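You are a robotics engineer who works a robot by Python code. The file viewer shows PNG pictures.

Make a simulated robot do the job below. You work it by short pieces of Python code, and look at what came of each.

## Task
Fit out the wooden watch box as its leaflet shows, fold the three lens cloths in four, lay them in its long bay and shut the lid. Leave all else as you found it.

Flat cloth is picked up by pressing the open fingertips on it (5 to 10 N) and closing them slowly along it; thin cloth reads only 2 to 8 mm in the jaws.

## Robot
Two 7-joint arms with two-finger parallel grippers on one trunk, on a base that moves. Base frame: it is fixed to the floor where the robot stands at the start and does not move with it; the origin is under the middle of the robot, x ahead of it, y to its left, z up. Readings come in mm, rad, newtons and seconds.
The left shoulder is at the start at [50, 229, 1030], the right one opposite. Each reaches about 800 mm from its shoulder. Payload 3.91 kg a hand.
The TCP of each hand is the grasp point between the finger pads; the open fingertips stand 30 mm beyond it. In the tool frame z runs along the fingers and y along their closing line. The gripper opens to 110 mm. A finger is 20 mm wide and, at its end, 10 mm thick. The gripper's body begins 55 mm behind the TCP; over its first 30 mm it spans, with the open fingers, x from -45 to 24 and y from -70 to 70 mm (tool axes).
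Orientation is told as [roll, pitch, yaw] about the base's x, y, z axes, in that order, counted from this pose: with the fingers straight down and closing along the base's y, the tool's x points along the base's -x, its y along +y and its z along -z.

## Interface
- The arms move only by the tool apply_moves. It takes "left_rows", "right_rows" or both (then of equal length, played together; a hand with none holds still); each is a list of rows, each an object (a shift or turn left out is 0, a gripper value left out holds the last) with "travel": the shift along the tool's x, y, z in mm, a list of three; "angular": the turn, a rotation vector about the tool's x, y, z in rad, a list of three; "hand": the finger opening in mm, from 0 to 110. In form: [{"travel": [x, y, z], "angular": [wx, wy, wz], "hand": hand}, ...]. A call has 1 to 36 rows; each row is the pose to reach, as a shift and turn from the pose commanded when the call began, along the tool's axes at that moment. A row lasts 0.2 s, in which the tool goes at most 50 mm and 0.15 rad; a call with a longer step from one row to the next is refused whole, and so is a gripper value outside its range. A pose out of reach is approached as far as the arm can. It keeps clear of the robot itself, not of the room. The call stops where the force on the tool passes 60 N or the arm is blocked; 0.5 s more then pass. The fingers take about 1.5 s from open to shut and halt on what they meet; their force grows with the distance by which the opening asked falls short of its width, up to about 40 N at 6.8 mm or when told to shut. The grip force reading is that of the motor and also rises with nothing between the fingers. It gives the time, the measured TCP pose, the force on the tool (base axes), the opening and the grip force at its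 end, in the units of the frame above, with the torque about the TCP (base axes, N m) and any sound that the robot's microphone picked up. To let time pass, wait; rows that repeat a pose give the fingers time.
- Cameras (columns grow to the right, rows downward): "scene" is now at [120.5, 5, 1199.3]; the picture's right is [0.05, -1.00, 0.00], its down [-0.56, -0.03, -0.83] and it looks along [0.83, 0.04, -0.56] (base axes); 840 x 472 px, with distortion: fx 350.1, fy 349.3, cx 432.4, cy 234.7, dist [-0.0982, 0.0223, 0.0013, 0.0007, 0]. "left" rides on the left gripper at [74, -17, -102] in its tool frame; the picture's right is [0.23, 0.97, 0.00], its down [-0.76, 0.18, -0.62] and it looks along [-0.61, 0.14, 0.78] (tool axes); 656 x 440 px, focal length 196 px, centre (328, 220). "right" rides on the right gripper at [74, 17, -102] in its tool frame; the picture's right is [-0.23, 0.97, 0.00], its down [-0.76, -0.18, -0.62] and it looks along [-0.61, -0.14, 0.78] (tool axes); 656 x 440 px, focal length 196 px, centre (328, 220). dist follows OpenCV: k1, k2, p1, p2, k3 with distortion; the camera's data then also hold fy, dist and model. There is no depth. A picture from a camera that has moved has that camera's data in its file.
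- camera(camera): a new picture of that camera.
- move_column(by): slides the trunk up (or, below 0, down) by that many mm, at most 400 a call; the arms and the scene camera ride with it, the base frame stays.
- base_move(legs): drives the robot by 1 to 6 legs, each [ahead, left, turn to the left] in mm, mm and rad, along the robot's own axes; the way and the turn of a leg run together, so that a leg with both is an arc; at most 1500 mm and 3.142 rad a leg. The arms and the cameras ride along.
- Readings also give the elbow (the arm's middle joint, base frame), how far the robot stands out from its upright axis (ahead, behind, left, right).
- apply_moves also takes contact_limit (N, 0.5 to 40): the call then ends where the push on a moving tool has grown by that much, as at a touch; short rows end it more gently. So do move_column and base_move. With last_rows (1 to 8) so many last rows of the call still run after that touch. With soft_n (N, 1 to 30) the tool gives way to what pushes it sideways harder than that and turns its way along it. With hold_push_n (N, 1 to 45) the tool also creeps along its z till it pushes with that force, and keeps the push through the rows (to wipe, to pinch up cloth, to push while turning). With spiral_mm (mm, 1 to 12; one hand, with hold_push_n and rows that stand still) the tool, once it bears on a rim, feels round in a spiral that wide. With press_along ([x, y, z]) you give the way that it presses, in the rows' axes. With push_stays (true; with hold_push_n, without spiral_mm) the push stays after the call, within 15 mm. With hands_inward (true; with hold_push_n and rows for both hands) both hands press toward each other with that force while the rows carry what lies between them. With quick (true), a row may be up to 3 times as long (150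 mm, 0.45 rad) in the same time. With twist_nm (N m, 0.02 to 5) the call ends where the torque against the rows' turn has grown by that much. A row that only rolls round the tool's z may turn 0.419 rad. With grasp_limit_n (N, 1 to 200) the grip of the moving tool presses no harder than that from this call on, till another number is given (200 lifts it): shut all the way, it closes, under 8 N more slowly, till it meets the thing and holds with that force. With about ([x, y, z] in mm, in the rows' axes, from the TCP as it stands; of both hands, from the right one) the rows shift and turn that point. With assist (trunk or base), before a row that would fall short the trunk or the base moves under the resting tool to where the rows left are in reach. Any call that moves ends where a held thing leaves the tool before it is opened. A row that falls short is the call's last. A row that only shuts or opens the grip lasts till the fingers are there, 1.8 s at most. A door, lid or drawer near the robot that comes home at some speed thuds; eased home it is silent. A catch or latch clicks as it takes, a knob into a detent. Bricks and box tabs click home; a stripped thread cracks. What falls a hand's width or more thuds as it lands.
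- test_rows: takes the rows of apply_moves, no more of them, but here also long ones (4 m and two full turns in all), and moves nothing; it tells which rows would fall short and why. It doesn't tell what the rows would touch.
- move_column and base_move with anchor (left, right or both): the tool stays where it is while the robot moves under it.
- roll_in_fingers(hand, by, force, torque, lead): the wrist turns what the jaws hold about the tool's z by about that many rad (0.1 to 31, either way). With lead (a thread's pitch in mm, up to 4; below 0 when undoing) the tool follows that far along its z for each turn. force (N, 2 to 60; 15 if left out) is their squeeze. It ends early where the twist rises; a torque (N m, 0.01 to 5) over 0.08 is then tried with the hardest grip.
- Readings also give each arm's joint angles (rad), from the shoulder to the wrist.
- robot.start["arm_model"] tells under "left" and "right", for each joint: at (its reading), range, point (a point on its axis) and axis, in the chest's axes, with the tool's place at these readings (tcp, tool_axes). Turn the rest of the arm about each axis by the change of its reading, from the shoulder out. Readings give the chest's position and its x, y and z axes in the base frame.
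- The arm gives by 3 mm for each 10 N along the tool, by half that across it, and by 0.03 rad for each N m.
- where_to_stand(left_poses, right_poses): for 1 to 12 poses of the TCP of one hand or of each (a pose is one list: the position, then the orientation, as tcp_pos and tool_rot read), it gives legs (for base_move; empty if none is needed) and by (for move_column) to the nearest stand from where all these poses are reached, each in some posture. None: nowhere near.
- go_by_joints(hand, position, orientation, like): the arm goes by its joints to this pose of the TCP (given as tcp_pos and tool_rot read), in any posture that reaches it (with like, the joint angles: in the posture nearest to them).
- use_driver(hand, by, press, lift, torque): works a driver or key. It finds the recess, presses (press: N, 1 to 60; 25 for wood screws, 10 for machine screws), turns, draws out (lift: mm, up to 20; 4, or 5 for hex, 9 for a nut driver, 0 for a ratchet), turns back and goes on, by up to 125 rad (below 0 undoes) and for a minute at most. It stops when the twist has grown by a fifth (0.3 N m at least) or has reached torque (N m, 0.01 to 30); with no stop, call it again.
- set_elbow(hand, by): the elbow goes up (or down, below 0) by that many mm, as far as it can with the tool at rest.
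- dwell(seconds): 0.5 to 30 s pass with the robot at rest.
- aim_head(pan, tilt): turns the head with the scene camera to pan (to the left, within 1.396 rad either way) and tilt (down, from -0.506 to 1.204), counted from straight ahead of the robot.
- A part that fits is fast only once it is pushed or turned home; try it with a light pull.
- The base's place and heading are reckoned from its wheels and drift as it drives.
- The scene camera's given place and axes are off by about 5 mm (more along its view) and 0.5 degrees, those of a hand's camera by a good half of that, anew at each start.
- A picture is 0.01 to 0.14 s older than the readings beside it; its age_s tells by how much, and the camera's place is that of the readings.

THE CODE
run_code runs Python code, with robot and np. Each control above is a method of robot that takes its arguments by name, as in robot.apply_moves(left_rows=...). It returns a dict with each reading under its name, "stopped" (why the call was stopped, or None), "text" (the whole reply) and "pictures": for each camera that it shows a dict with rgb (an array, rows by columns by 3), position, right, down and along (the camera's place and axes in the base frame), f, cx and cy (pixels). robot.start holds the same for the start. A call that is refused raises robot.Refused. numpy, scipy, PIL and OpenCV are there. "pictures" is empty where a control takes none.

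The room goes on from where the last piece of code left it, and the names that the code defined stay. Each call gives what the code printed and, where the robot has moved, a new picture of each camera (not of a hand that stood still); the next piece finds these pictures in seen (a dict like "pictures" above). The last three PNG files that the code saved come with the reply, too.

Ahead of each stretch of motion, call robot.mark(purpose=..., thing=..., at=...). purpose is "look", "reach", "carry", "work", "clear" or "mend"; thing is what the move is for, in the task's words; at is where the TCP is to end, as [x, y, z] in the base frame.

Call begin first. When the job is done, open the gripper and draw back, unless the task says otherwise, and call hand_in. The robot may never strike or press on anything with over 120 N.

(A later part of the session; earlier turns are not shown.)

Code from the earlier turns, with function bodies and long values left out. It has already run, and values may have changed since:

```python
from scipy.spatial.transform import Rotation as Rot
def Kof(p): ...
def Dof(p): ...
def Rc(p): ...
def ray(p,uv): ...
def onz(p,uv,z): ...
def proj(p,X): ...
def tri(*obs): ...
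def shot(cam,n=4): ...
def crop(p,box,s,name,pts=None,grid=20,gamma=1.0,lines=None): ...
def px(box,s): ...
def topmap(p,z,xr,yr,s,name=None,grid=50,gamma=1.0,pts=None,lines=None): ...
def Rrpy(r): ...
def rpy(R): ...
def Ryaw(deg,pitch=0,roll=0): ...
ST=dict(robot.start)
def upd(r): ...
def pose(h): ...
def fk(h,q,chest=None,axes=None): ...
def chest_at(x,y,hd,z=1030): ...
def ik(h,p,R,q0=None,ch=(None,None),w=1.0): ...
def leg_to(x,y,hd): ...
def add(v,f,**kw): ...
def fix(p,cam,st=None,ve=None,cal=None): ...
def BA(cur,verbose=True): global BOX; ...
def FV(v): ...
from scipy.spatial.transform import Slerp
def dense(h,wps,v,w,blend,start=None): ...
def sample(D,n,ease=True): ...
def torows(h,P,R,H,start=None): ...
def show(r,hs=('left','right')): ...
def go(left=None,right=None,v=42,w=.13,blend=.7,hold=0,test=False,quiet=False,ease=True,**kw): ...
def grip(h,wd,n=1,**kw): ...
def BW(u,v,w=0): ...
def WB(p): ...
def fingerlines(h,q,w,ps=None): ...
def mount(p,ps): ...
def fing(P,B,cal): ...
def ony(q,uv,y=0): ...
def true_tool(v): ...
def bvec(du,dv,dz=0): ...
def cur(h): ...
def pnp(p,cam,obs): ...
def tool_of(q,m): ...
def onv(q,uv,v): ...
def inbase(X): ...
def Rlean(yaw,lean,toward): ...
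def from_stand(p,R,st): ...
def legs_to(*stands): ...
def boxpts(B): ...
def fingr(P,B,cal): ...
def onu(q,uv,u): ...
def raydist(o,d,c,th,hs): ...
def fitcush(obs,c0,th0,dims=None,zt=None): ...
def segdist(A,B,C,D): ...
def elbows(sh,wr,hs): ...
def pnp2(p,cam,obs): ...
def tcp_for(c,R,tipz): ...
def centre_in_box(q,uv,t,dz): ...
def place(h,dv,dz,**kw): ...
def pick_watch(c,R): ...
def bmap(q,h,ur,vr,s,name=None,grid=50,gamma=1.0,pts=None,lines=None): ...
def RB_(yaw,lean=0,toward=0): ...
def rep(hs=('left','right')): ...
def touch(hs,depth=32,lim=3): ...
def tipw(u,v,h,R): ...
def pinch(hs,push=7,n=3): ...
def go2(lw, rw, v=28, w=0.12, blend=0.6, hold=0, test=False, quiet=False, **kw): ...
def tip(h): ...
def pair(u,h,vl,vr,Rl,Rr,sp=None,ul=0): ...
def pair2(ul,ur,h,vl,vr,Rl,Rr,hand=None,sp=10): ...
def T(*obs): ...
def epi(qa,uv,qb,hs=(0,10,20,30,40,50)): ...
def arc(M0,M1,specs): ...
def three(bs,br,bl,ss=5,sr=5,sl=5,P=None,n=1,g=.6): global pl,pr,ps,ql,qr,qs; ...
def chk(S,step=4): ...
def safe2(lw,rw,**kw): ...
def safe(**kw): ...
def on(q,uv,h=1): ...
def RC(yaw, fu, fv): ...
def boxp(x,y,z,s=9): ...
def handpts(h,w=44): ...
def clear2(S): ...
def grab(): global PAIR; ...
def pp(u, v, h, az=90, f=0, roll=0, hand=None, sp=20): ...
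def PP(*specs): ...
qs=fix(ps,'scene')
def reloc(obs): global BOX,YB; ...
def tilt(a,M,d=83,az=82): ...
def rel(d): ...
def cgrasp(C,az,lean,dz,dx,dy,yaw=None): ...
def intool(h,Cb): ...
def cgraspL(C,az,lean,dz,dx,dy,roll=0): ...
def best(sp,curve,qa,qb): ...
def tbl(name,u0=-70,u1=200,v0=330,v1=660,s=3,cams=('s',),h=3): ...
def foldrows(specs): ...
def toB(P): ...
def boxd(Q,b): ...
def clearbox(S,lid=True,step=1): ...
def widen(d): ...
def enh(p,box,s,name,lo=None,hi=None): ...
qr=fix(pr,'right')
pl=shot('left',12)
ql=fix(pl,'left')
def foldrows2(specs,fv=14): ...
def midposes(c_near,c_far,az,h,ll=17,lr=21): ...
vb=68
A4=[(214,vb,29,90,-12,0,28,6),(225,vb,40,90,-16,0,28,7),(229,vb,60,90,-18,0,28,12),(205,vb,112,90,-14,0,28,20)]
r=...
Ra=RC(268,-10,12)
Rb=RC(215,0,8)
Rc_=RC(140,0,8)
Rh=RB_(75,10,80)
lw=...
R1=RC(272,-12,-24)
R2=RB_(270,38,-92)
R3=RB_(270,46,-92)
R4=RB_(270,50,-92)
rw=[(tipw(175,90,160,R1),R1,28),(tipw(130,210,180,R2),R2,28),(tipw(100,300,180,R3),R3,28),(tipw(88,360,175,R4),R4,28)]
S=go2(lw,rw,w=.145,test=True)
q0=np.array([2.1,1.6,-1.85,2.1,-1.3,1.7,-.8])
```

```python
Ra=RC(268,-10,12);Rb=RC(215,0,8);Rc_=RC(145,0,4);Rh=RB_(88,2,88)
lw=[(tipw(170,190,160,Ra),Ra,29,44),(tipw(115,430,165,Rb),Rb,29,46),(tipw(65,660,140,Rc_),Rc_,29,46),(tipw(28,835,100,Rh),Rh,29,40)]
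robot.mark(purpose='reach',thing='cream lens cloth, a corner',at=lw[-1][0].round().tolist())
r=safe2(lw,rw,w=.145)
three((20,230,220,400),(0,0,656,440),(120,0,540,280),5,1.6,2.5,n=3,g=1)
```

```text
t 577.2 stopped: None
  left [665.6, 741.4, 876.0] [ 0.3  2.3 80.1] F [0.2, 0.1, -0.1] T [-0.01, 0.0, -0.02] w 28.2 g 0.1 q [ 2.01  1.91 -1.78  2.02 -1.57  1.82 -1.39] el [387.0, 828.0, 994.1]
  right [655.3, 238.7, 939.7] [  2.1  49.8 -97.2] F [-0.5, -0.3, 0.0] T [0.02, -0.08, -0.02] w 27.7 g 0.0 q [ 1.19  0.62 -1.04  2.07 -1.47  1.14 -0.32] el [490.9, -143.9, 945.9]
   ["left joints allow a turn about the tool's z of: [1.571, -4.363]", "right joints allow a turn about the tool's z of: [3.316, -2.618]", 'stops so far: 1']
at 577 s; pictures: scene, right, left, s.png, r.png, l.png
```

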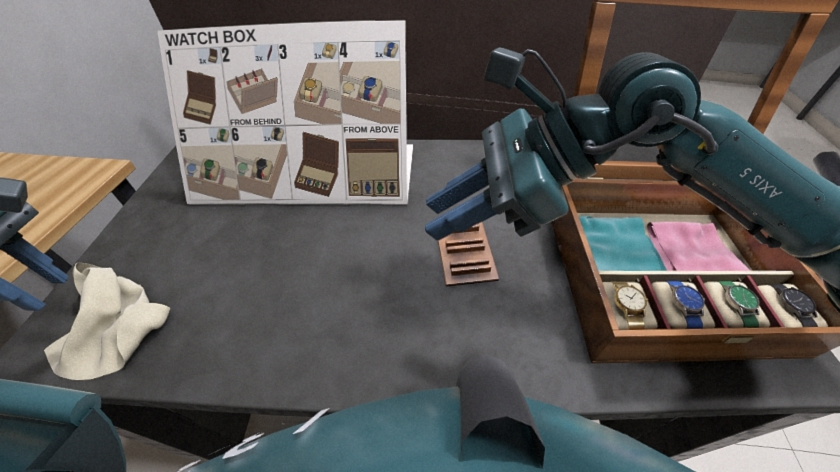

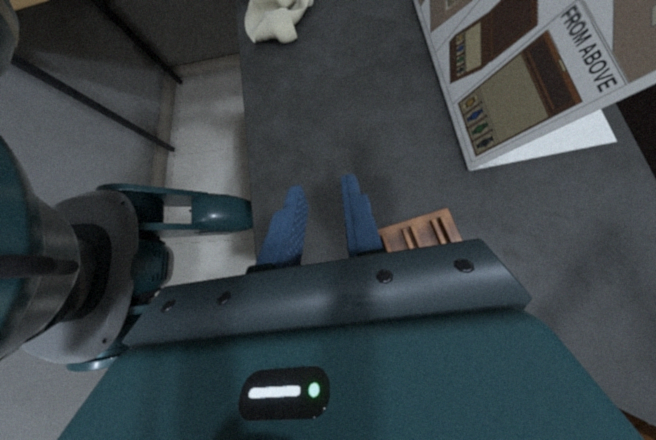

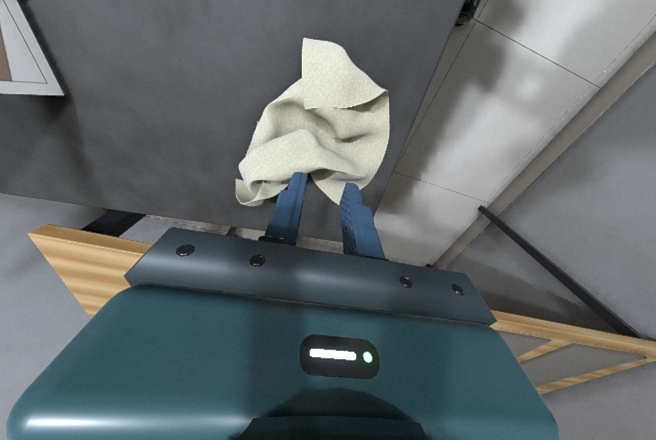

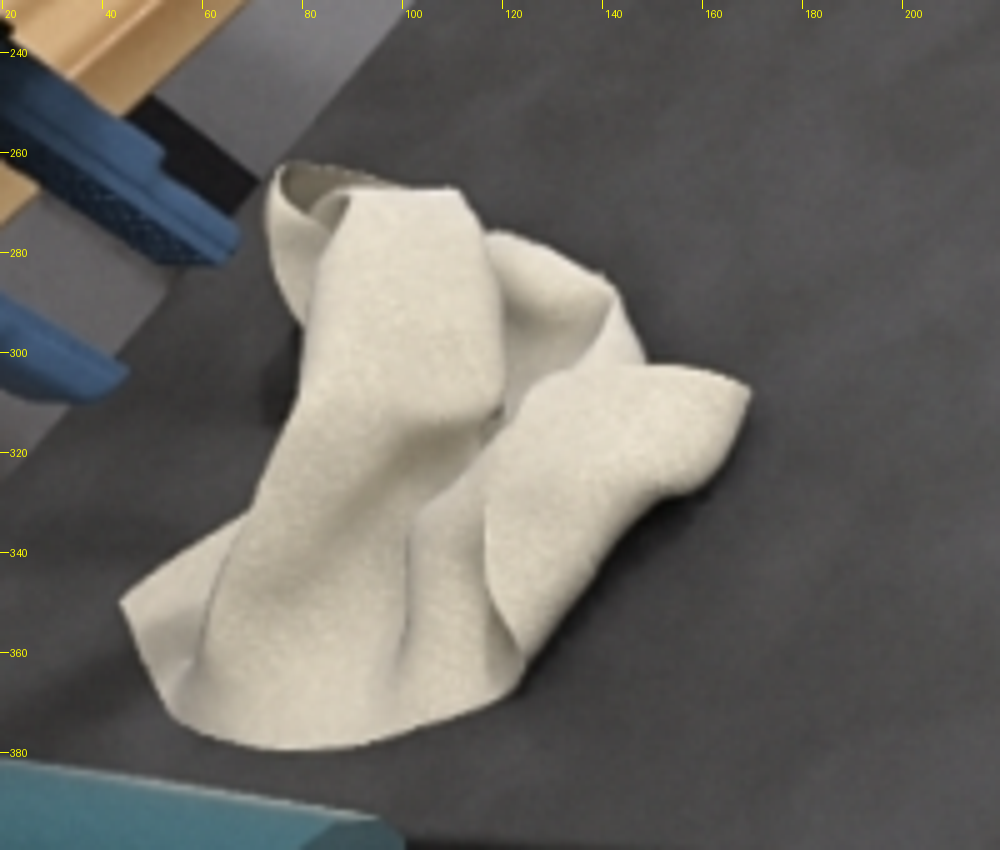

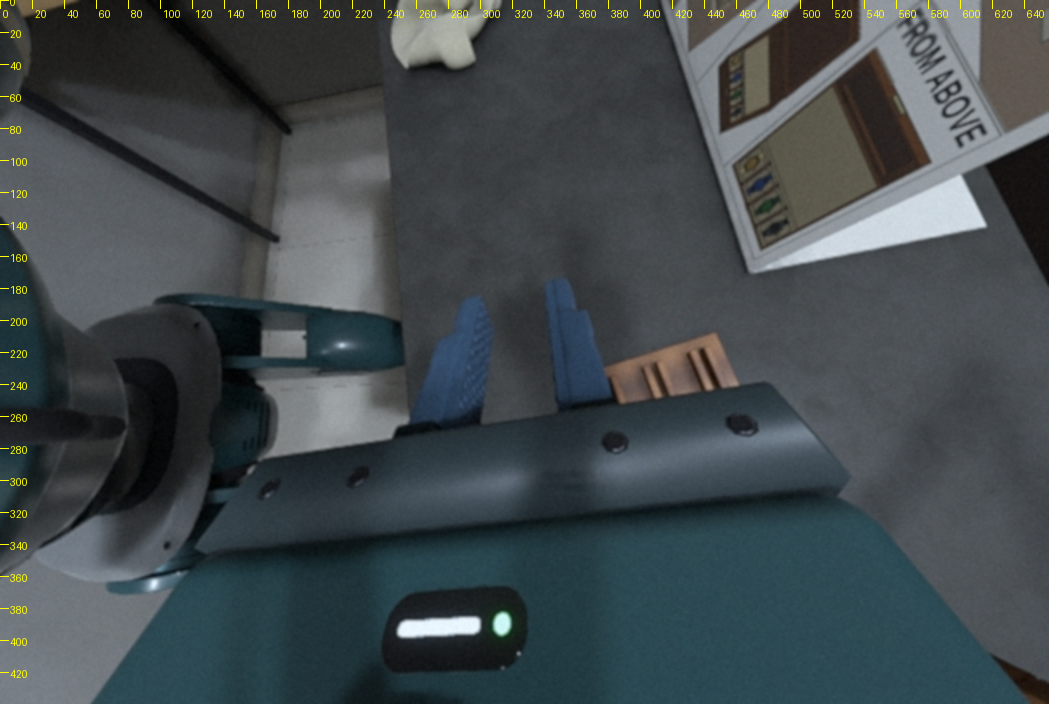

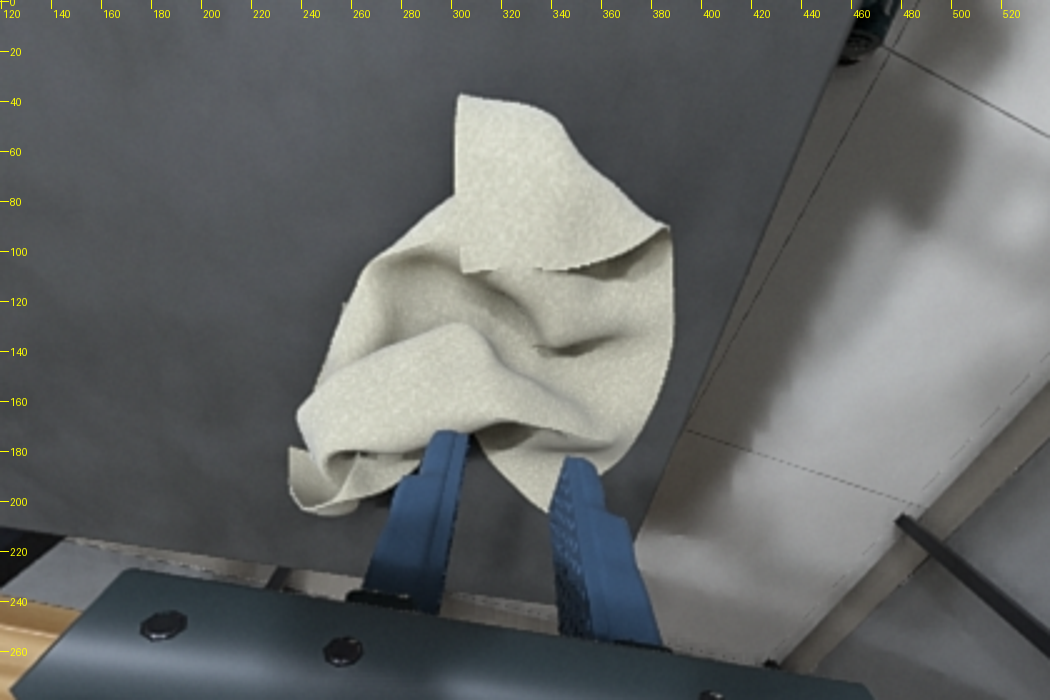

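```python
tbl('t.png',-70,60,800,940,5,('s','l'),h=1)
print(T((qs,(43.5,350)),(ql,(339.5,205.5))))
print(T((qs,(169.5,308)),(ql,(303,37.5))))
for p in[(43.5,350),(48,361),(53,372),(60,376.5),(80,379.5),(100,377),(121,368),(56,340),(69,332)]: print(p,on(qs,p,1))
for p in[(339.5,205.5),(362,189),(372,178),(384,155),(389,125),(387,91),(325,193),(311,176)]: print(p,on(ql,p,1))
crop(pl,(290,140,400,220),9,'l.png',grid=10)
```

```text
(array([ -7.4, 901.9,   5.2]), array([1.2, 1.2]))
(array([ 62.3, 744. ,   8. ]), array([1., 1.]))
(43.5, 350) [ -5.2 905.8   1. ]
(48, 361) [-20.2 886.7   1. ]
(53, 372) [-34.4 867.8   1. ]
(60, 376.5) [-39.8 853.3   1. ]
(80, 379.5) [-42.3 822.2   1. ]
(100, 377) [-37.8 796.1   1. ]
(121, 368) [-24.6 773.6   1. ]
(56, 340) [  9.8 898.4   1. ]
(69, 332) [ 22.5 887.3   1. ]
(339.5, 205.5) [ -9.2 905.5   1. ]
(362, 189) [-32.5 874.9   1. ]
(372, 178) [-40.4 857.5   1. ]
(384, 155) [-44.8 826.8   1. ]
(389, 125) [-38.2 794.9   1. ]
(387, 91) [-24.5 766.1   1. ]
(325, 193) [ 14.4 890.    1. ]
(311, 176) [ 36.2 869.7   1. ]
at 577 s; pictures: t.png, l.png
```

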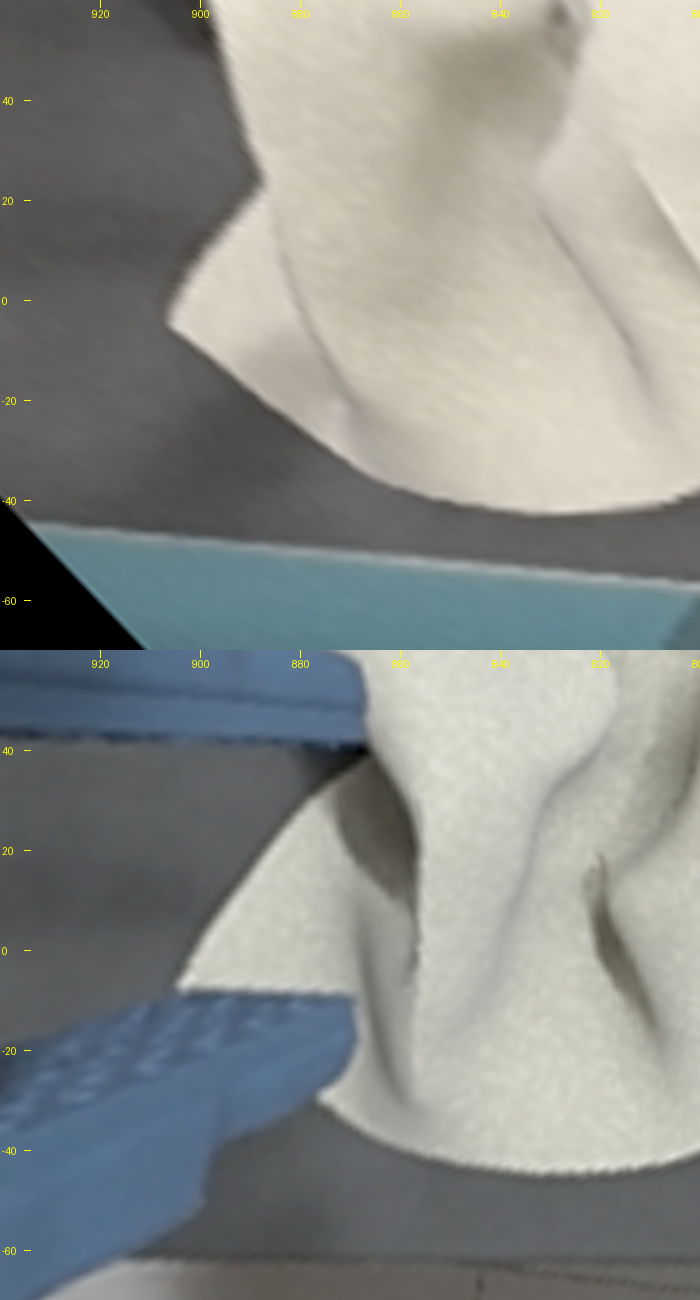

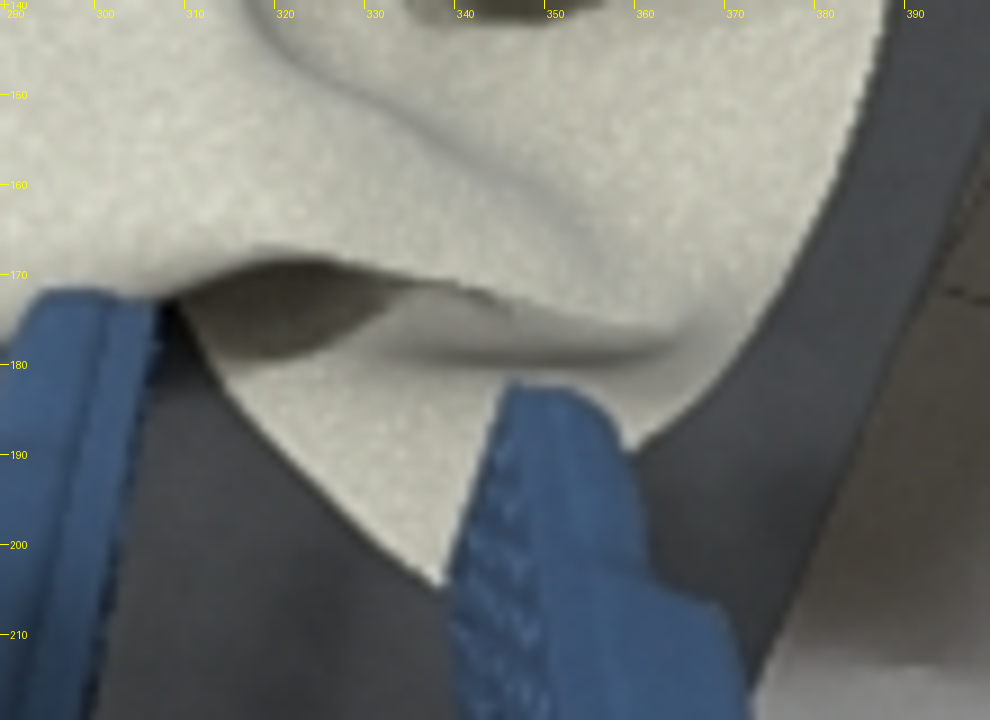

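```python
A=np.array([-8.3,904.3]);ae=np.radians(230.9);e=np.array([np.cos(ae),np.sin(ae)]);n_=np.array([-e[1],e[0]])
G=A+14*e+11.5*n_;print(G,n_)
Rg=RB_(50.9,18,50.9);Rm=RB_(62,13,55)
wl=[(tipw(2,876,62,Rm),Rm,29,26),(tipw(G[0],G[1],20,Rg),Rg,29,14)]
robot.mark(purpose='reach',thing='cream lens cloth, flat corner',at=tipw(G[0],G[1],4,Rg).round().tolist())
r=safe(left=wl)
three((0,280,140,400),None,(220,80,440,260),7,1.6,4.5,n=3,g=1)
tbl('t.png',-60,50,830,930,5,('l',),h=1)
print(tip('left'))
```

```text
[ -8.205 886.183] [ 0.776 -0.631]
t 579.4 stopped: None
  left [642.3, 802.1, 794.1] [-0.1 18.4 42.9] F [0.3, 0.8, -0.3] T [-0.12, 0.01, 0.0] w 28.2 g 0.0 q [ 1.81  1.89 -1.9   1.66 -1.43  1.7  -2.37] el [388.1, 830.1, 1005.9]
   ["left joints allow a turn about the tool's z of: [0.524, -5.236]", 'stops so far: 1']
[-10.472 886.697  16.709]
at 579 s; pictures: scene, left, s.png, l.png, t.png
```

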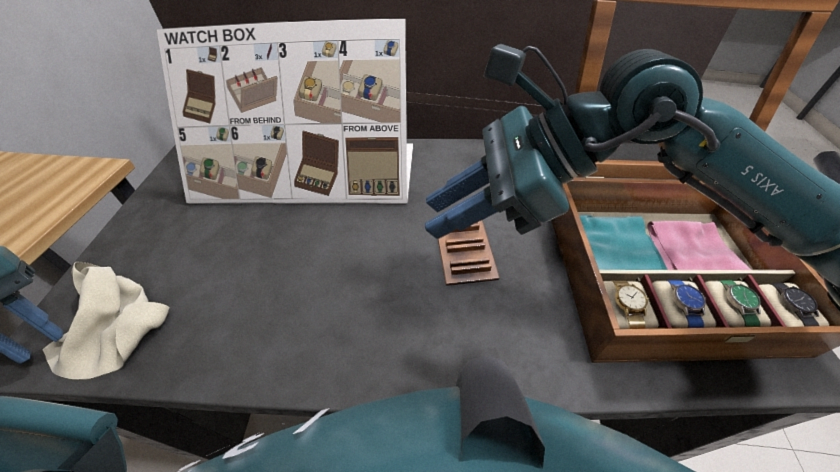

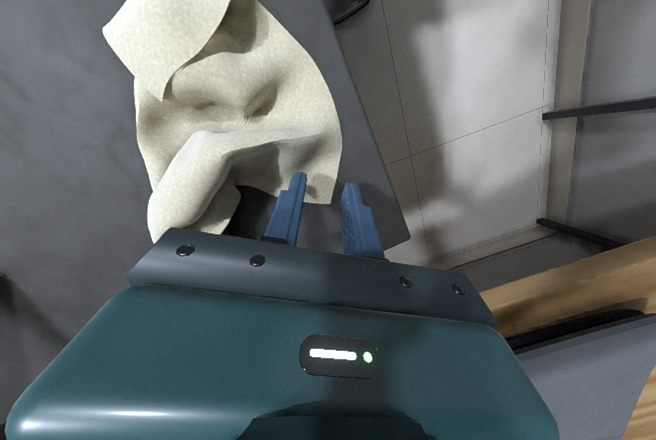

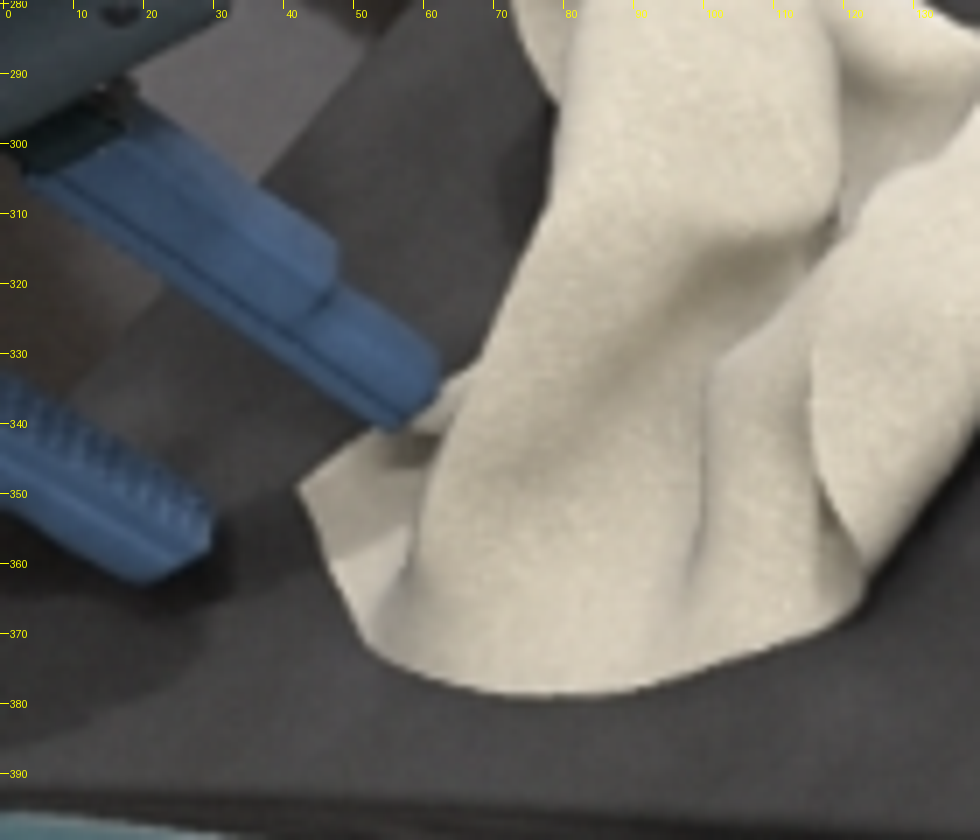

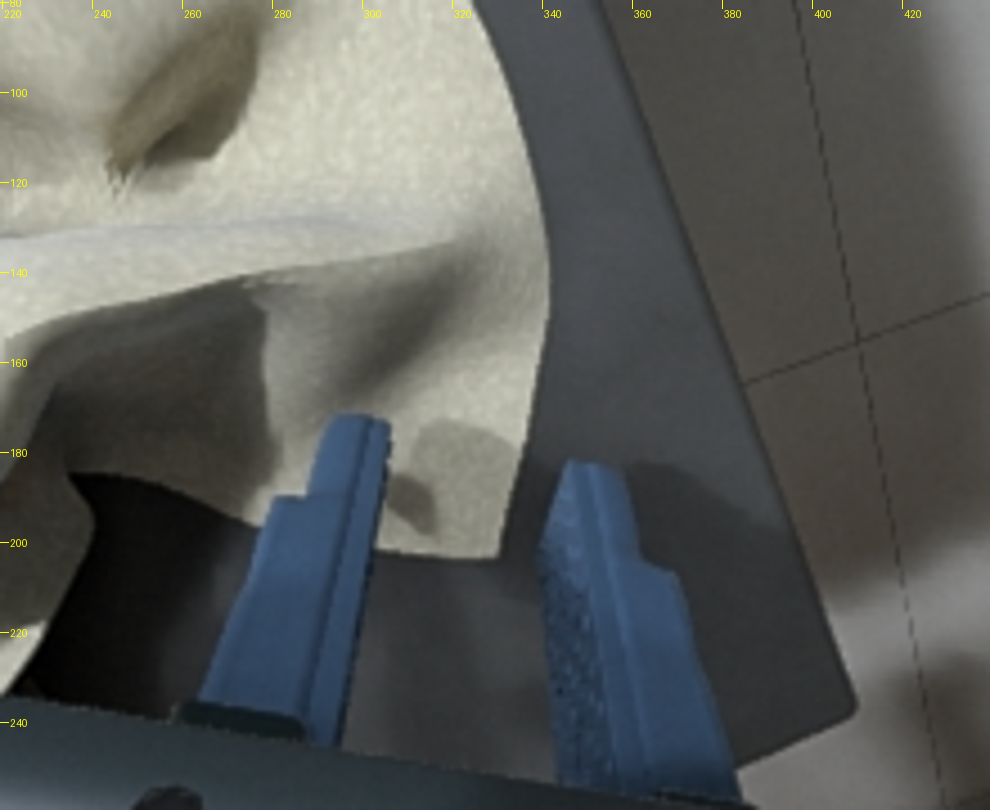

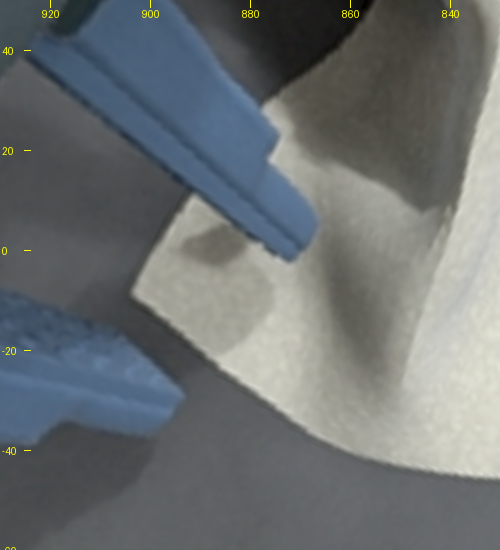

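```python
robot.mark(purpose='work',thing='cream lens cloth: pinch up the corner',at=tipw(G[0],G[1],4,Rg).round().tolist())
p,R=cur('left')
r=go(left=[(p+bvec(*(2*n_),-7),R),(p+bvec(*(2*n_),-22),R)],v=4.5,contact_limit=3,blend=0,ease=False,quiet=True);print(r['stopped'],tip('left'))
if r['stopped'] and tip('left')[2]<9:
    r=pinch(['left'],7,4);print(tip('left'))
three((0,280,140,400),None,(220,80,440,260),7,1.6,4.5,n=2,g=1)
```

```text
stopped in row 5 (left hand): the force on the tool changed by as much as was asked; the commanded pose now lies on the row's line, as far along as the tool got [ -7.978 884.815   4.19 ]
t 583.5 stopped: None
  left [644.1, 798.4, 781.5] [-0.3 18.  42.7] F [-0.1, 0.0, 7.7] T [-0.01, -0.08, -0.01] w 1.8 g 33.7 q [ 1.78  1.88 -1.93  1.66 -1.43  1.64 -2.37] el [390.0, 829.9, 1008.9]
   ["left joints allow a turn about the tool's z of: [0.524, -5.411]", 'stops so far: 1']
left box [ -2.3 890.7  32.6] yaw 50.9 w 1.8 F [-0.1, 0.0, 7.7] el [-258.  886.  260.]
[ -7.998 883.412   4.043]
at 584 s; pictures: scene, left, s.png, l.png
```

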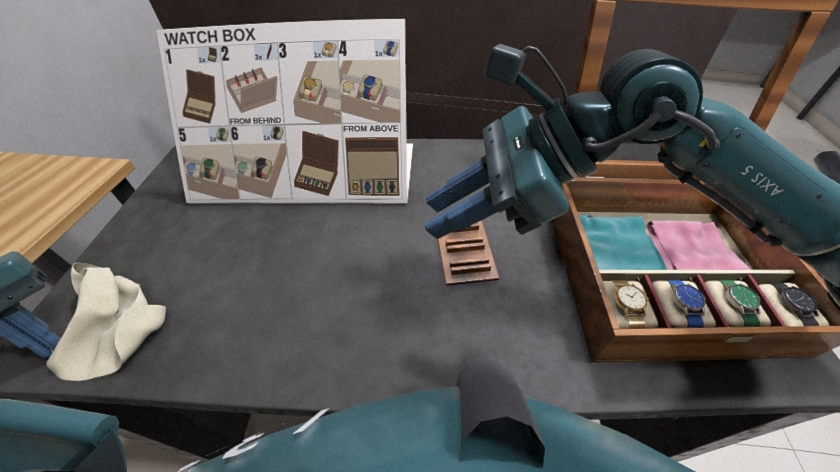

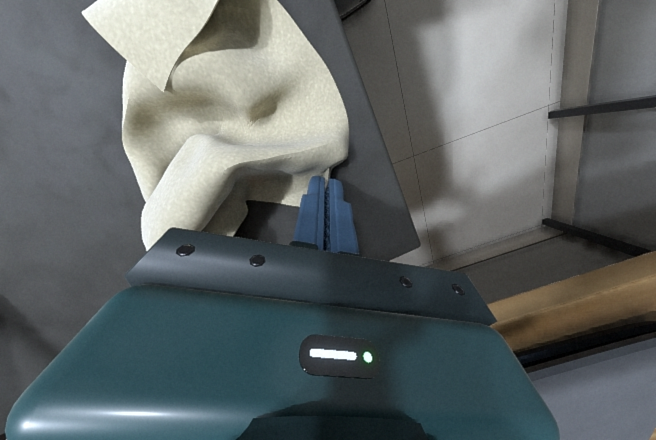

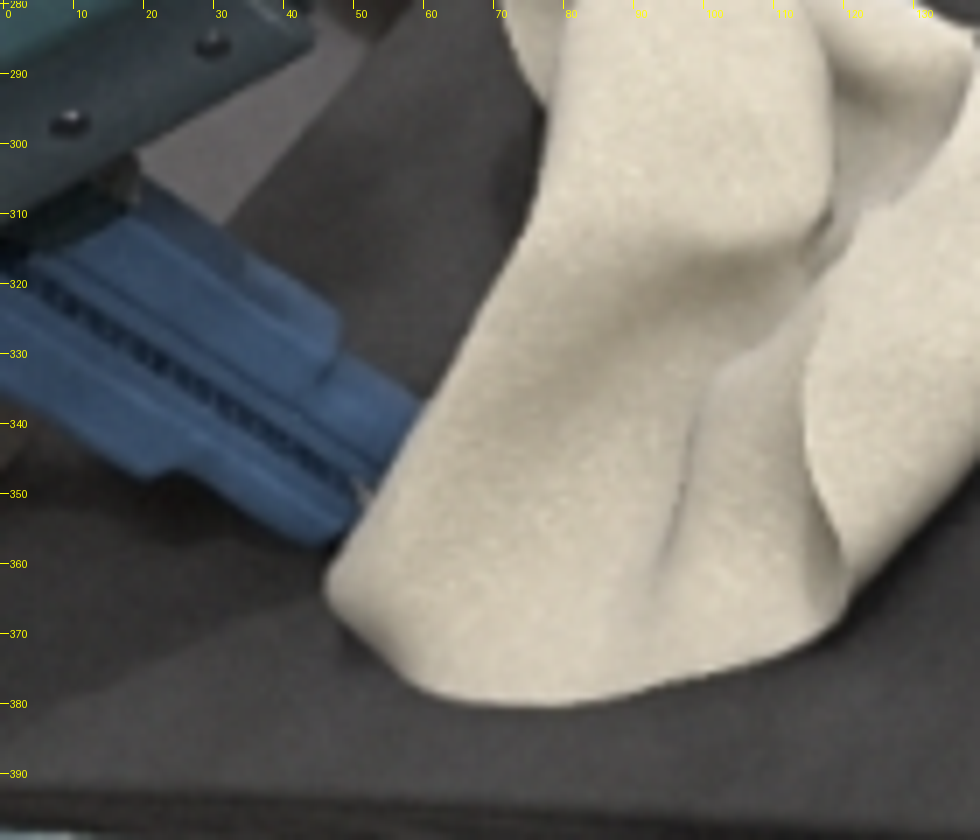

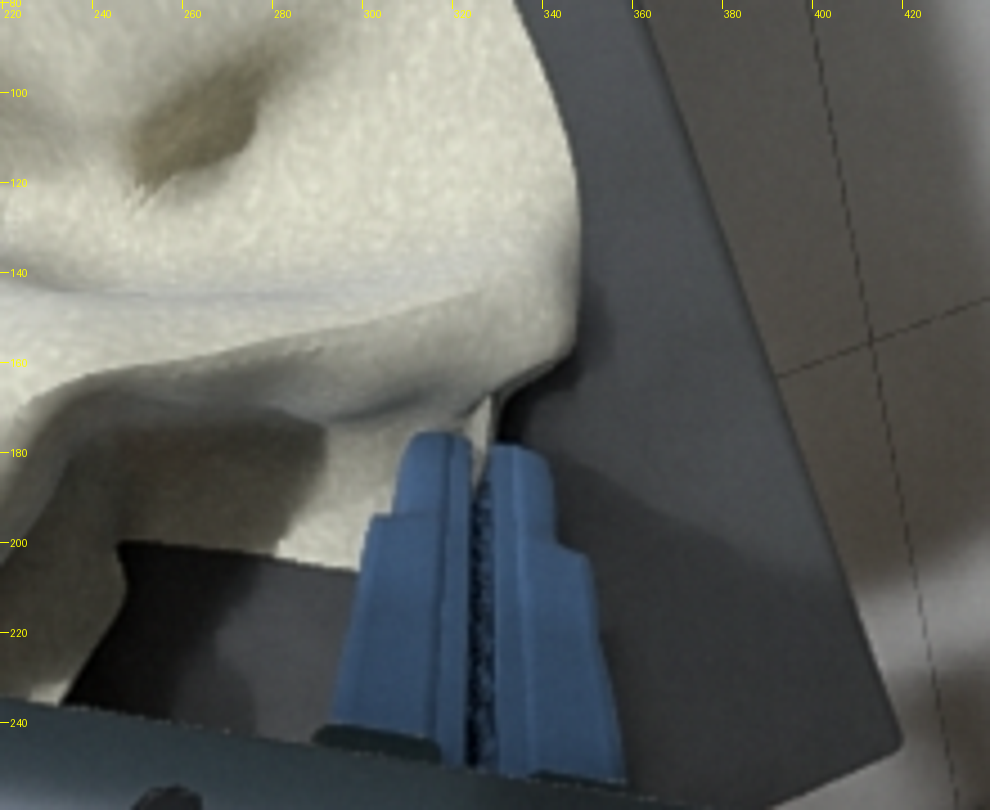

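```python
sp=[((0,876,55),RB_(54,14,54),18),((28,800,165),RB_(68,3,68),34),((58,700,280),RB_(82,2,82),36),((70,610,352),RB_(90,10,90),30)]
wl=[(tipw(*p,R),R,0,v) for p,R,v in sp]
robot.mark(purpose='work',thing='cream lens cloth: lift by its corner to hang free',at=wl[-1][0].round().tolist())
r=safe(left=wl)
if r:
    three((60,0,420,400),(150,0,500,220),(150,40,500,300),2.4,3,3,n=2,g=1);print(tip('left'))
```

```text
t 588.6 stopped: None
  left [679.0, 515.2, 1126.1] [ 0.3 10.  81.9] F [0.0, -0.2, -0.7] T [0.04, 0.0, -0.04] w 1.8 g 33.7 q [-0.02  2.27  0.52  1.82 -0.61  1.67 -0.92] el [466.1, 740.0, 1238.8]
   ["left joints allow a turn about the tool's z of: [2.269, -4.189]", 'stops so far: 1']
[ 72.394 610.137 347.629]
at 589 s; pictures: scene, left, s.png, r.png, l.png
```

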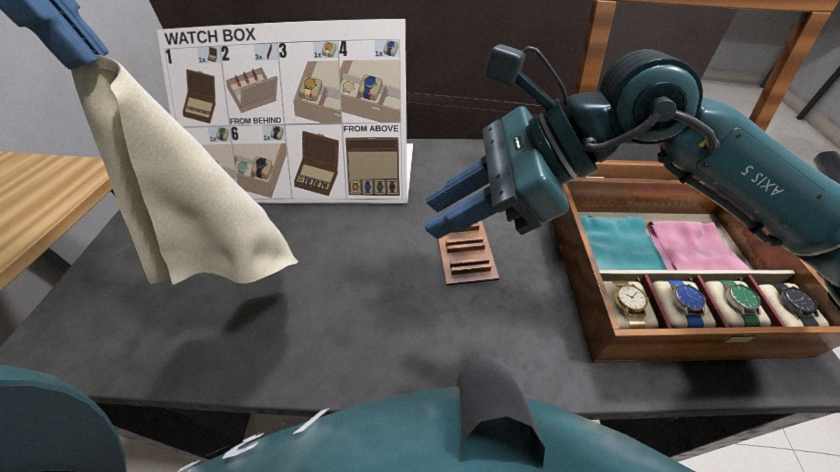

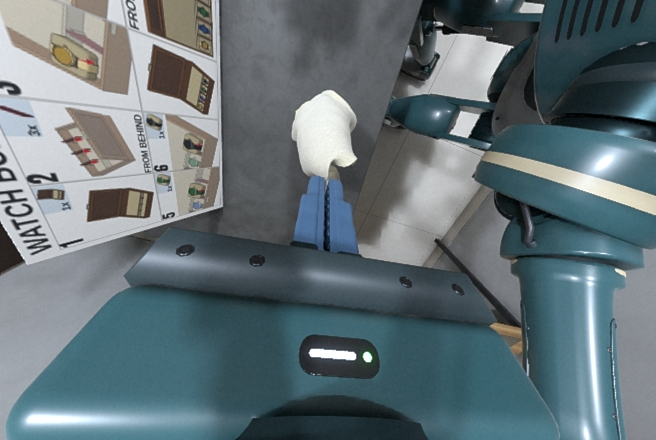

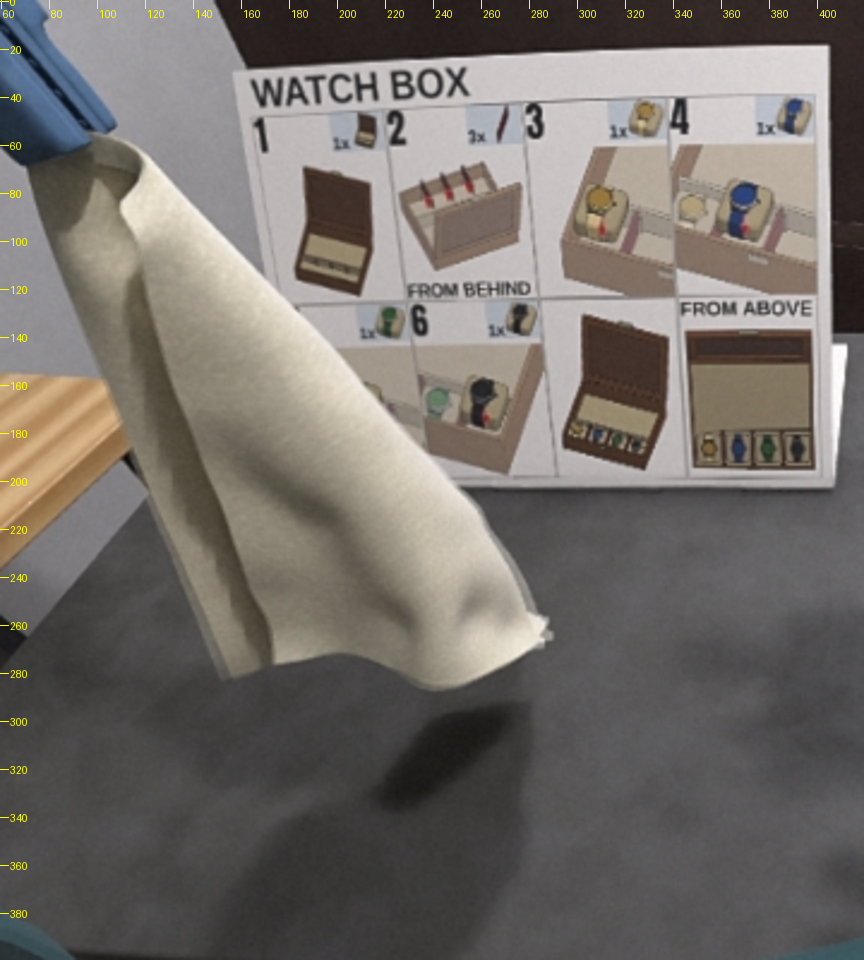

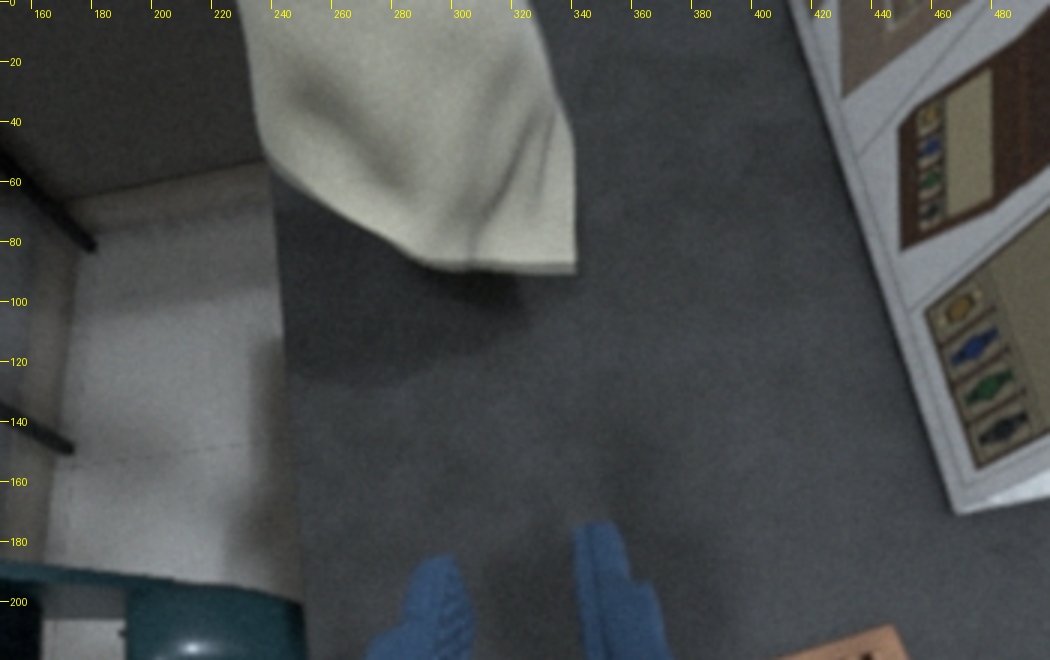

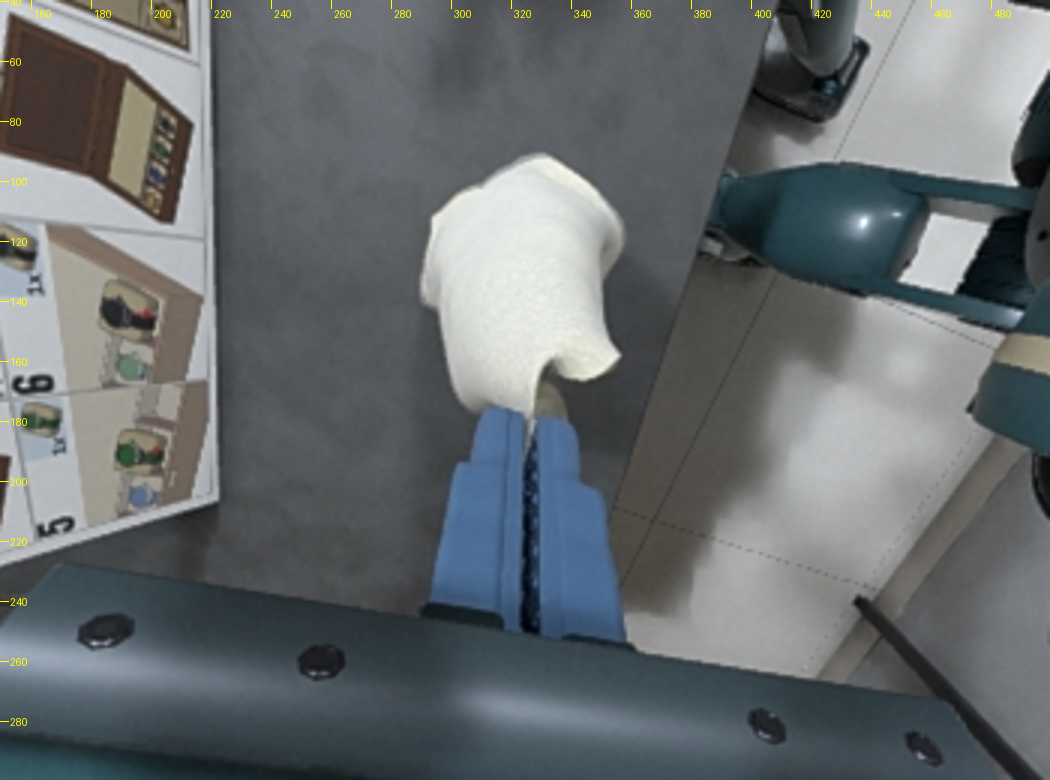

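```python
three((100,170,320,310),(200,0,380,120),(270,70,380,200),4.6,5,7,n=1,g=1)
a=on(qs,(172,277),150);print(a,qs['position'],WB(qs['position']))
print(tip('left'),WB(ST['left_elbow']))
```

```text
[ 19.4 629.7 150. ] [ 400.69   296.46  1180.227] [-171.849  359.248  431.303]
[ 72.394 610.137 347.629] [-170.156  807.582  489.876]
at 593 s; pictures: s.png, r.png, l.png
```

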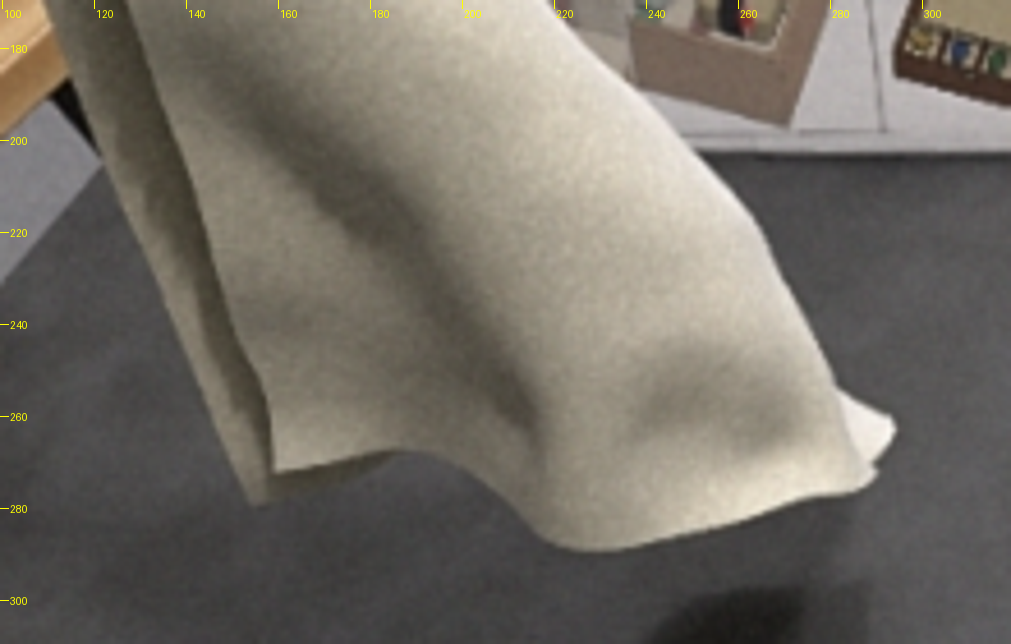

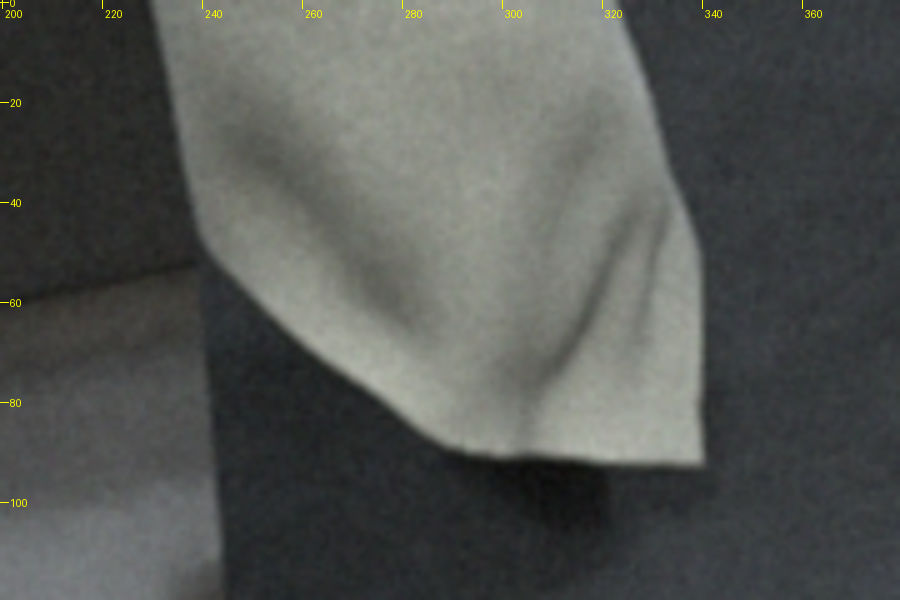

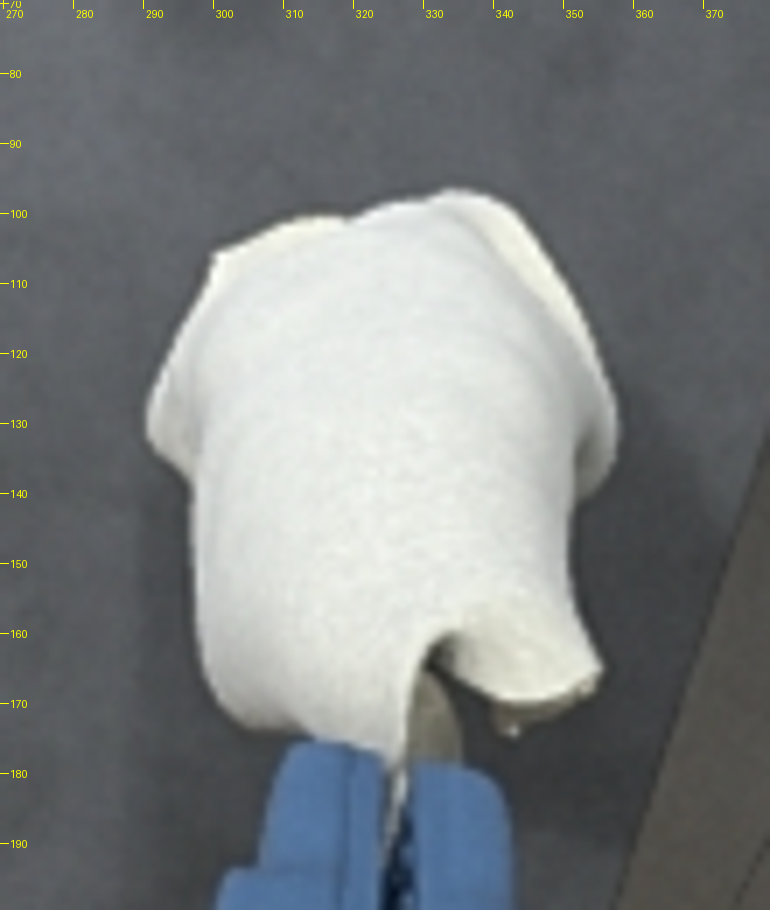

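```python
tl=tip('left')
B,e1=T((qs,(159,272)),(ql,(355.5,165)));print(B,e1,np.linalg.norm(B-tl))
C,e2=T((qs,(155,280)),(ql,(343,174)));print(C,e2,np.linalg.norm(C-tl))
print(T((qs,(155,280)),(ql,(355.5,165))),T((qs,(159,272)),(ql,(343,174))))
D,e3=T((qs,(294,263)),(qr,(340,92.5)),(ql,(300,106)));print(D,e3,np.linalg.norm(D-tl))
curve=[(355.5,165),(352,150),(357,135),(355,120),(345,102),(335,97),(320,101)]
for s in[(186,267),(205,274),(226,289),(260,283)]: print(s,best(s,curve,qs,ql))
for nm,px_ in(('B',(159,272)),('C',(155,280))):
    for h in(120,130,140,150,160,170):
        X=on(qs,px_,h);print(nm,X,round(np.linalg.norm(X-tl)),proj(ql,BW(*X)).round(1))
```

```text
[ 10.4 622.1 172.8] [2.5 2.5] 185.88076533075713
[ 20.5 648.6 144.7] [3.8 3.8] 212.96177708907715
(array([  6.9, 625.3, 166.1]), array([5.2, 5.2])) (array([ 23.9, 644.4, 152.6]), array([0.9, 0.9]))
[122.  559.2  45.9] [3.  3.1 1.4] 309.99362612378525
(186, 267) (array([ 20.3, 604.8, 166.8]), np.float64(0.0), array([352.8, 153.6]))
(205, 274) (array([ 20.3, 590.5, 155.3]), np.float64(0.1), array([354.2, 143.4]))
(226, 289) (array([ 16.6, 576. , 134.4]), np.float64(0.1), array([356.7, 133.1]))
(260, 283) (array([ 33. , 548.7, 122.5]), np.float64(0.1), array([350.8, 112.5]))
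B [ 46.3 678.7 120. ] 239 [[325.9 184.3]]
B [ 39.3 668.5 130. ] 228 [[330.8 181.7]]
B [ 32.3 658.2 140. ] 217 [[336.1 178.9]]
B [ 25.3 647.9 150. ] 207 [[341.8 175.8]]
B [ 18.3 637.7 160. ] 197 [[347.9 172.6]]
B [ 11.3 627.4 170. ] 189 [[354.5 169.1]]
C [ 35.2 677.6 120. ] 240 [[331.5 184.9]]
C [ 28.5 667.3 130. ] 229 [[336.5 182.3]]
C [ 21.9 657.1 140. ] 219 [[341.7 179.4]]
C [ 15.2 646.9 150. ] 209 [[347.4 176.4]]
C [  8.6 636.7 160. ] 200 [[353.5 173.2]]
C [  1.9 626.4 170. ] 192 [[360.1 169.7]]
at 593 s; pictures: none, as the robot has not moved
```

```python
rot=155;a=np.radians(rot);rel_=np.array([-48,34]);Hn=np.array([66,598,352])
Bp=np.r_[Hn[:2]+np.array([[np.cos(a),-np.sin(a)],[np.sin(a),np.cos(a)]])@rel_,153];azB=85+rot;print(Bp,azB)
lw=[];rw=[]
pS,RS=cgrasp(Bp,azB,68,-70,9,0);p0,R0=cur('right');sl=Slerp([0,1],Rot.from_matrix([R0,RS]))
for t in(.25,.5,.75,1):
    y=90+rot*t;R=RB_(y,10,y);H=np.array([70,610,352])*(1-t)+Hn*t
    lw.append((tipw(*H,R),R,0,30));rw.append((p0*(1-t)+pS*t,sl(t).as_matrix(),28))
S=go2(lw,rw,w=.125,test=True);print(clear2(S));chk(S,5)
pG,RG=cgrasp(Bp,azB,72,17,9,0);q,e_=ik('right',pG,RG,None);print(q.round(2),e_,WB(fk('right',q)[0][3]))
```

```text
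[ 95.134 546.9   153.   ] 240
23 rows; every row is in reach
[246, 243, 241, 241, 238, 230, 219, 210, 201, 195, 189, 185, 178, 167, 158, 150, 144, 141, 140, 142, 145, 148, 148]
left 0 [ 72. 610. 348.] [ 0.    2.28  0.51  1.83 -0.6   1.66 -0.86] 0.0 [-174.  806.  492.]
left 5 [ 69. 607. 352.] [ 0.16  2.4   0.34  1.9  -0.56  1.52 -0.32] 0.0 [-212.  784.  517.]
left 10 [ 68. 604. 352.] [ 0.22  2.55  0.27  1.94 -0.53  1.44  0.25] 0.0 [-235.  752.  540.]
left 15 [ 67. 601. 352.] [ 0.16  2.55  0.37  1.95 -0.62  1.5   0.96] 0.0 [-221.  749.  543.]
left 20 [ 66. 599. 352.] [ 0.06  2.55  0.48  1.91 -0.66  1.6   1.65] 0.0 [-196.  745.  545.]
left -1 [ 66. 598. 352.] [ 0.04  2.55  0.5   1.9  -0.66  1.63  1.81] 0.0 [-189.  744.  545.]
right 0 [ 87. 363. 175.] [ 1.2   0.62 -1.03  2.09 -1.48  1.13 -0.28] 0.0 [-20. -64. 197.]
right 5 [ 82. 395. 178.] [ 1.17  0.56 -1.06  2.17 -1.71  1.04 -0.04] 0.0 [-13. -50. 185.]
right 10 [ 77. 426. 181.] [ 1.11  0.47 -1.07  2.24 -1.99  1.03  0.22] 0.0 [ -5. -25. 166.]
right 15 [ 71. 456. 184.] [ 1.04  0.35 -1.1   2.28 -2.29  1.09  0.45] 0.0 [  0.  11. 141.]
right 20 [ 66. 486. 187.] [ 0.97  0.21 -1.14  2.29 -2.58  1.18  0.62] 0.0 [  1.  54. 116.]
right -1 [ 64. 494. 188.] [ 0.95  0.17 -1.16  2.29 -2.65  1.2   0.65] 0.0 [ -0.  65. 111.]
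sep [301, 296, 290, 285, 280, 274, 269, 263, 258, 252, 247, 242, 237, 232, 227, 222, 217, 213, 208, 204, 200, 196, 195]
[ 0.7  -0.05 -1.1   1.99 -2.81  1.04  0.36] 0.017772603921057405 [-44.351 139.638  52.233]
at 593 s; pictures: scene
```

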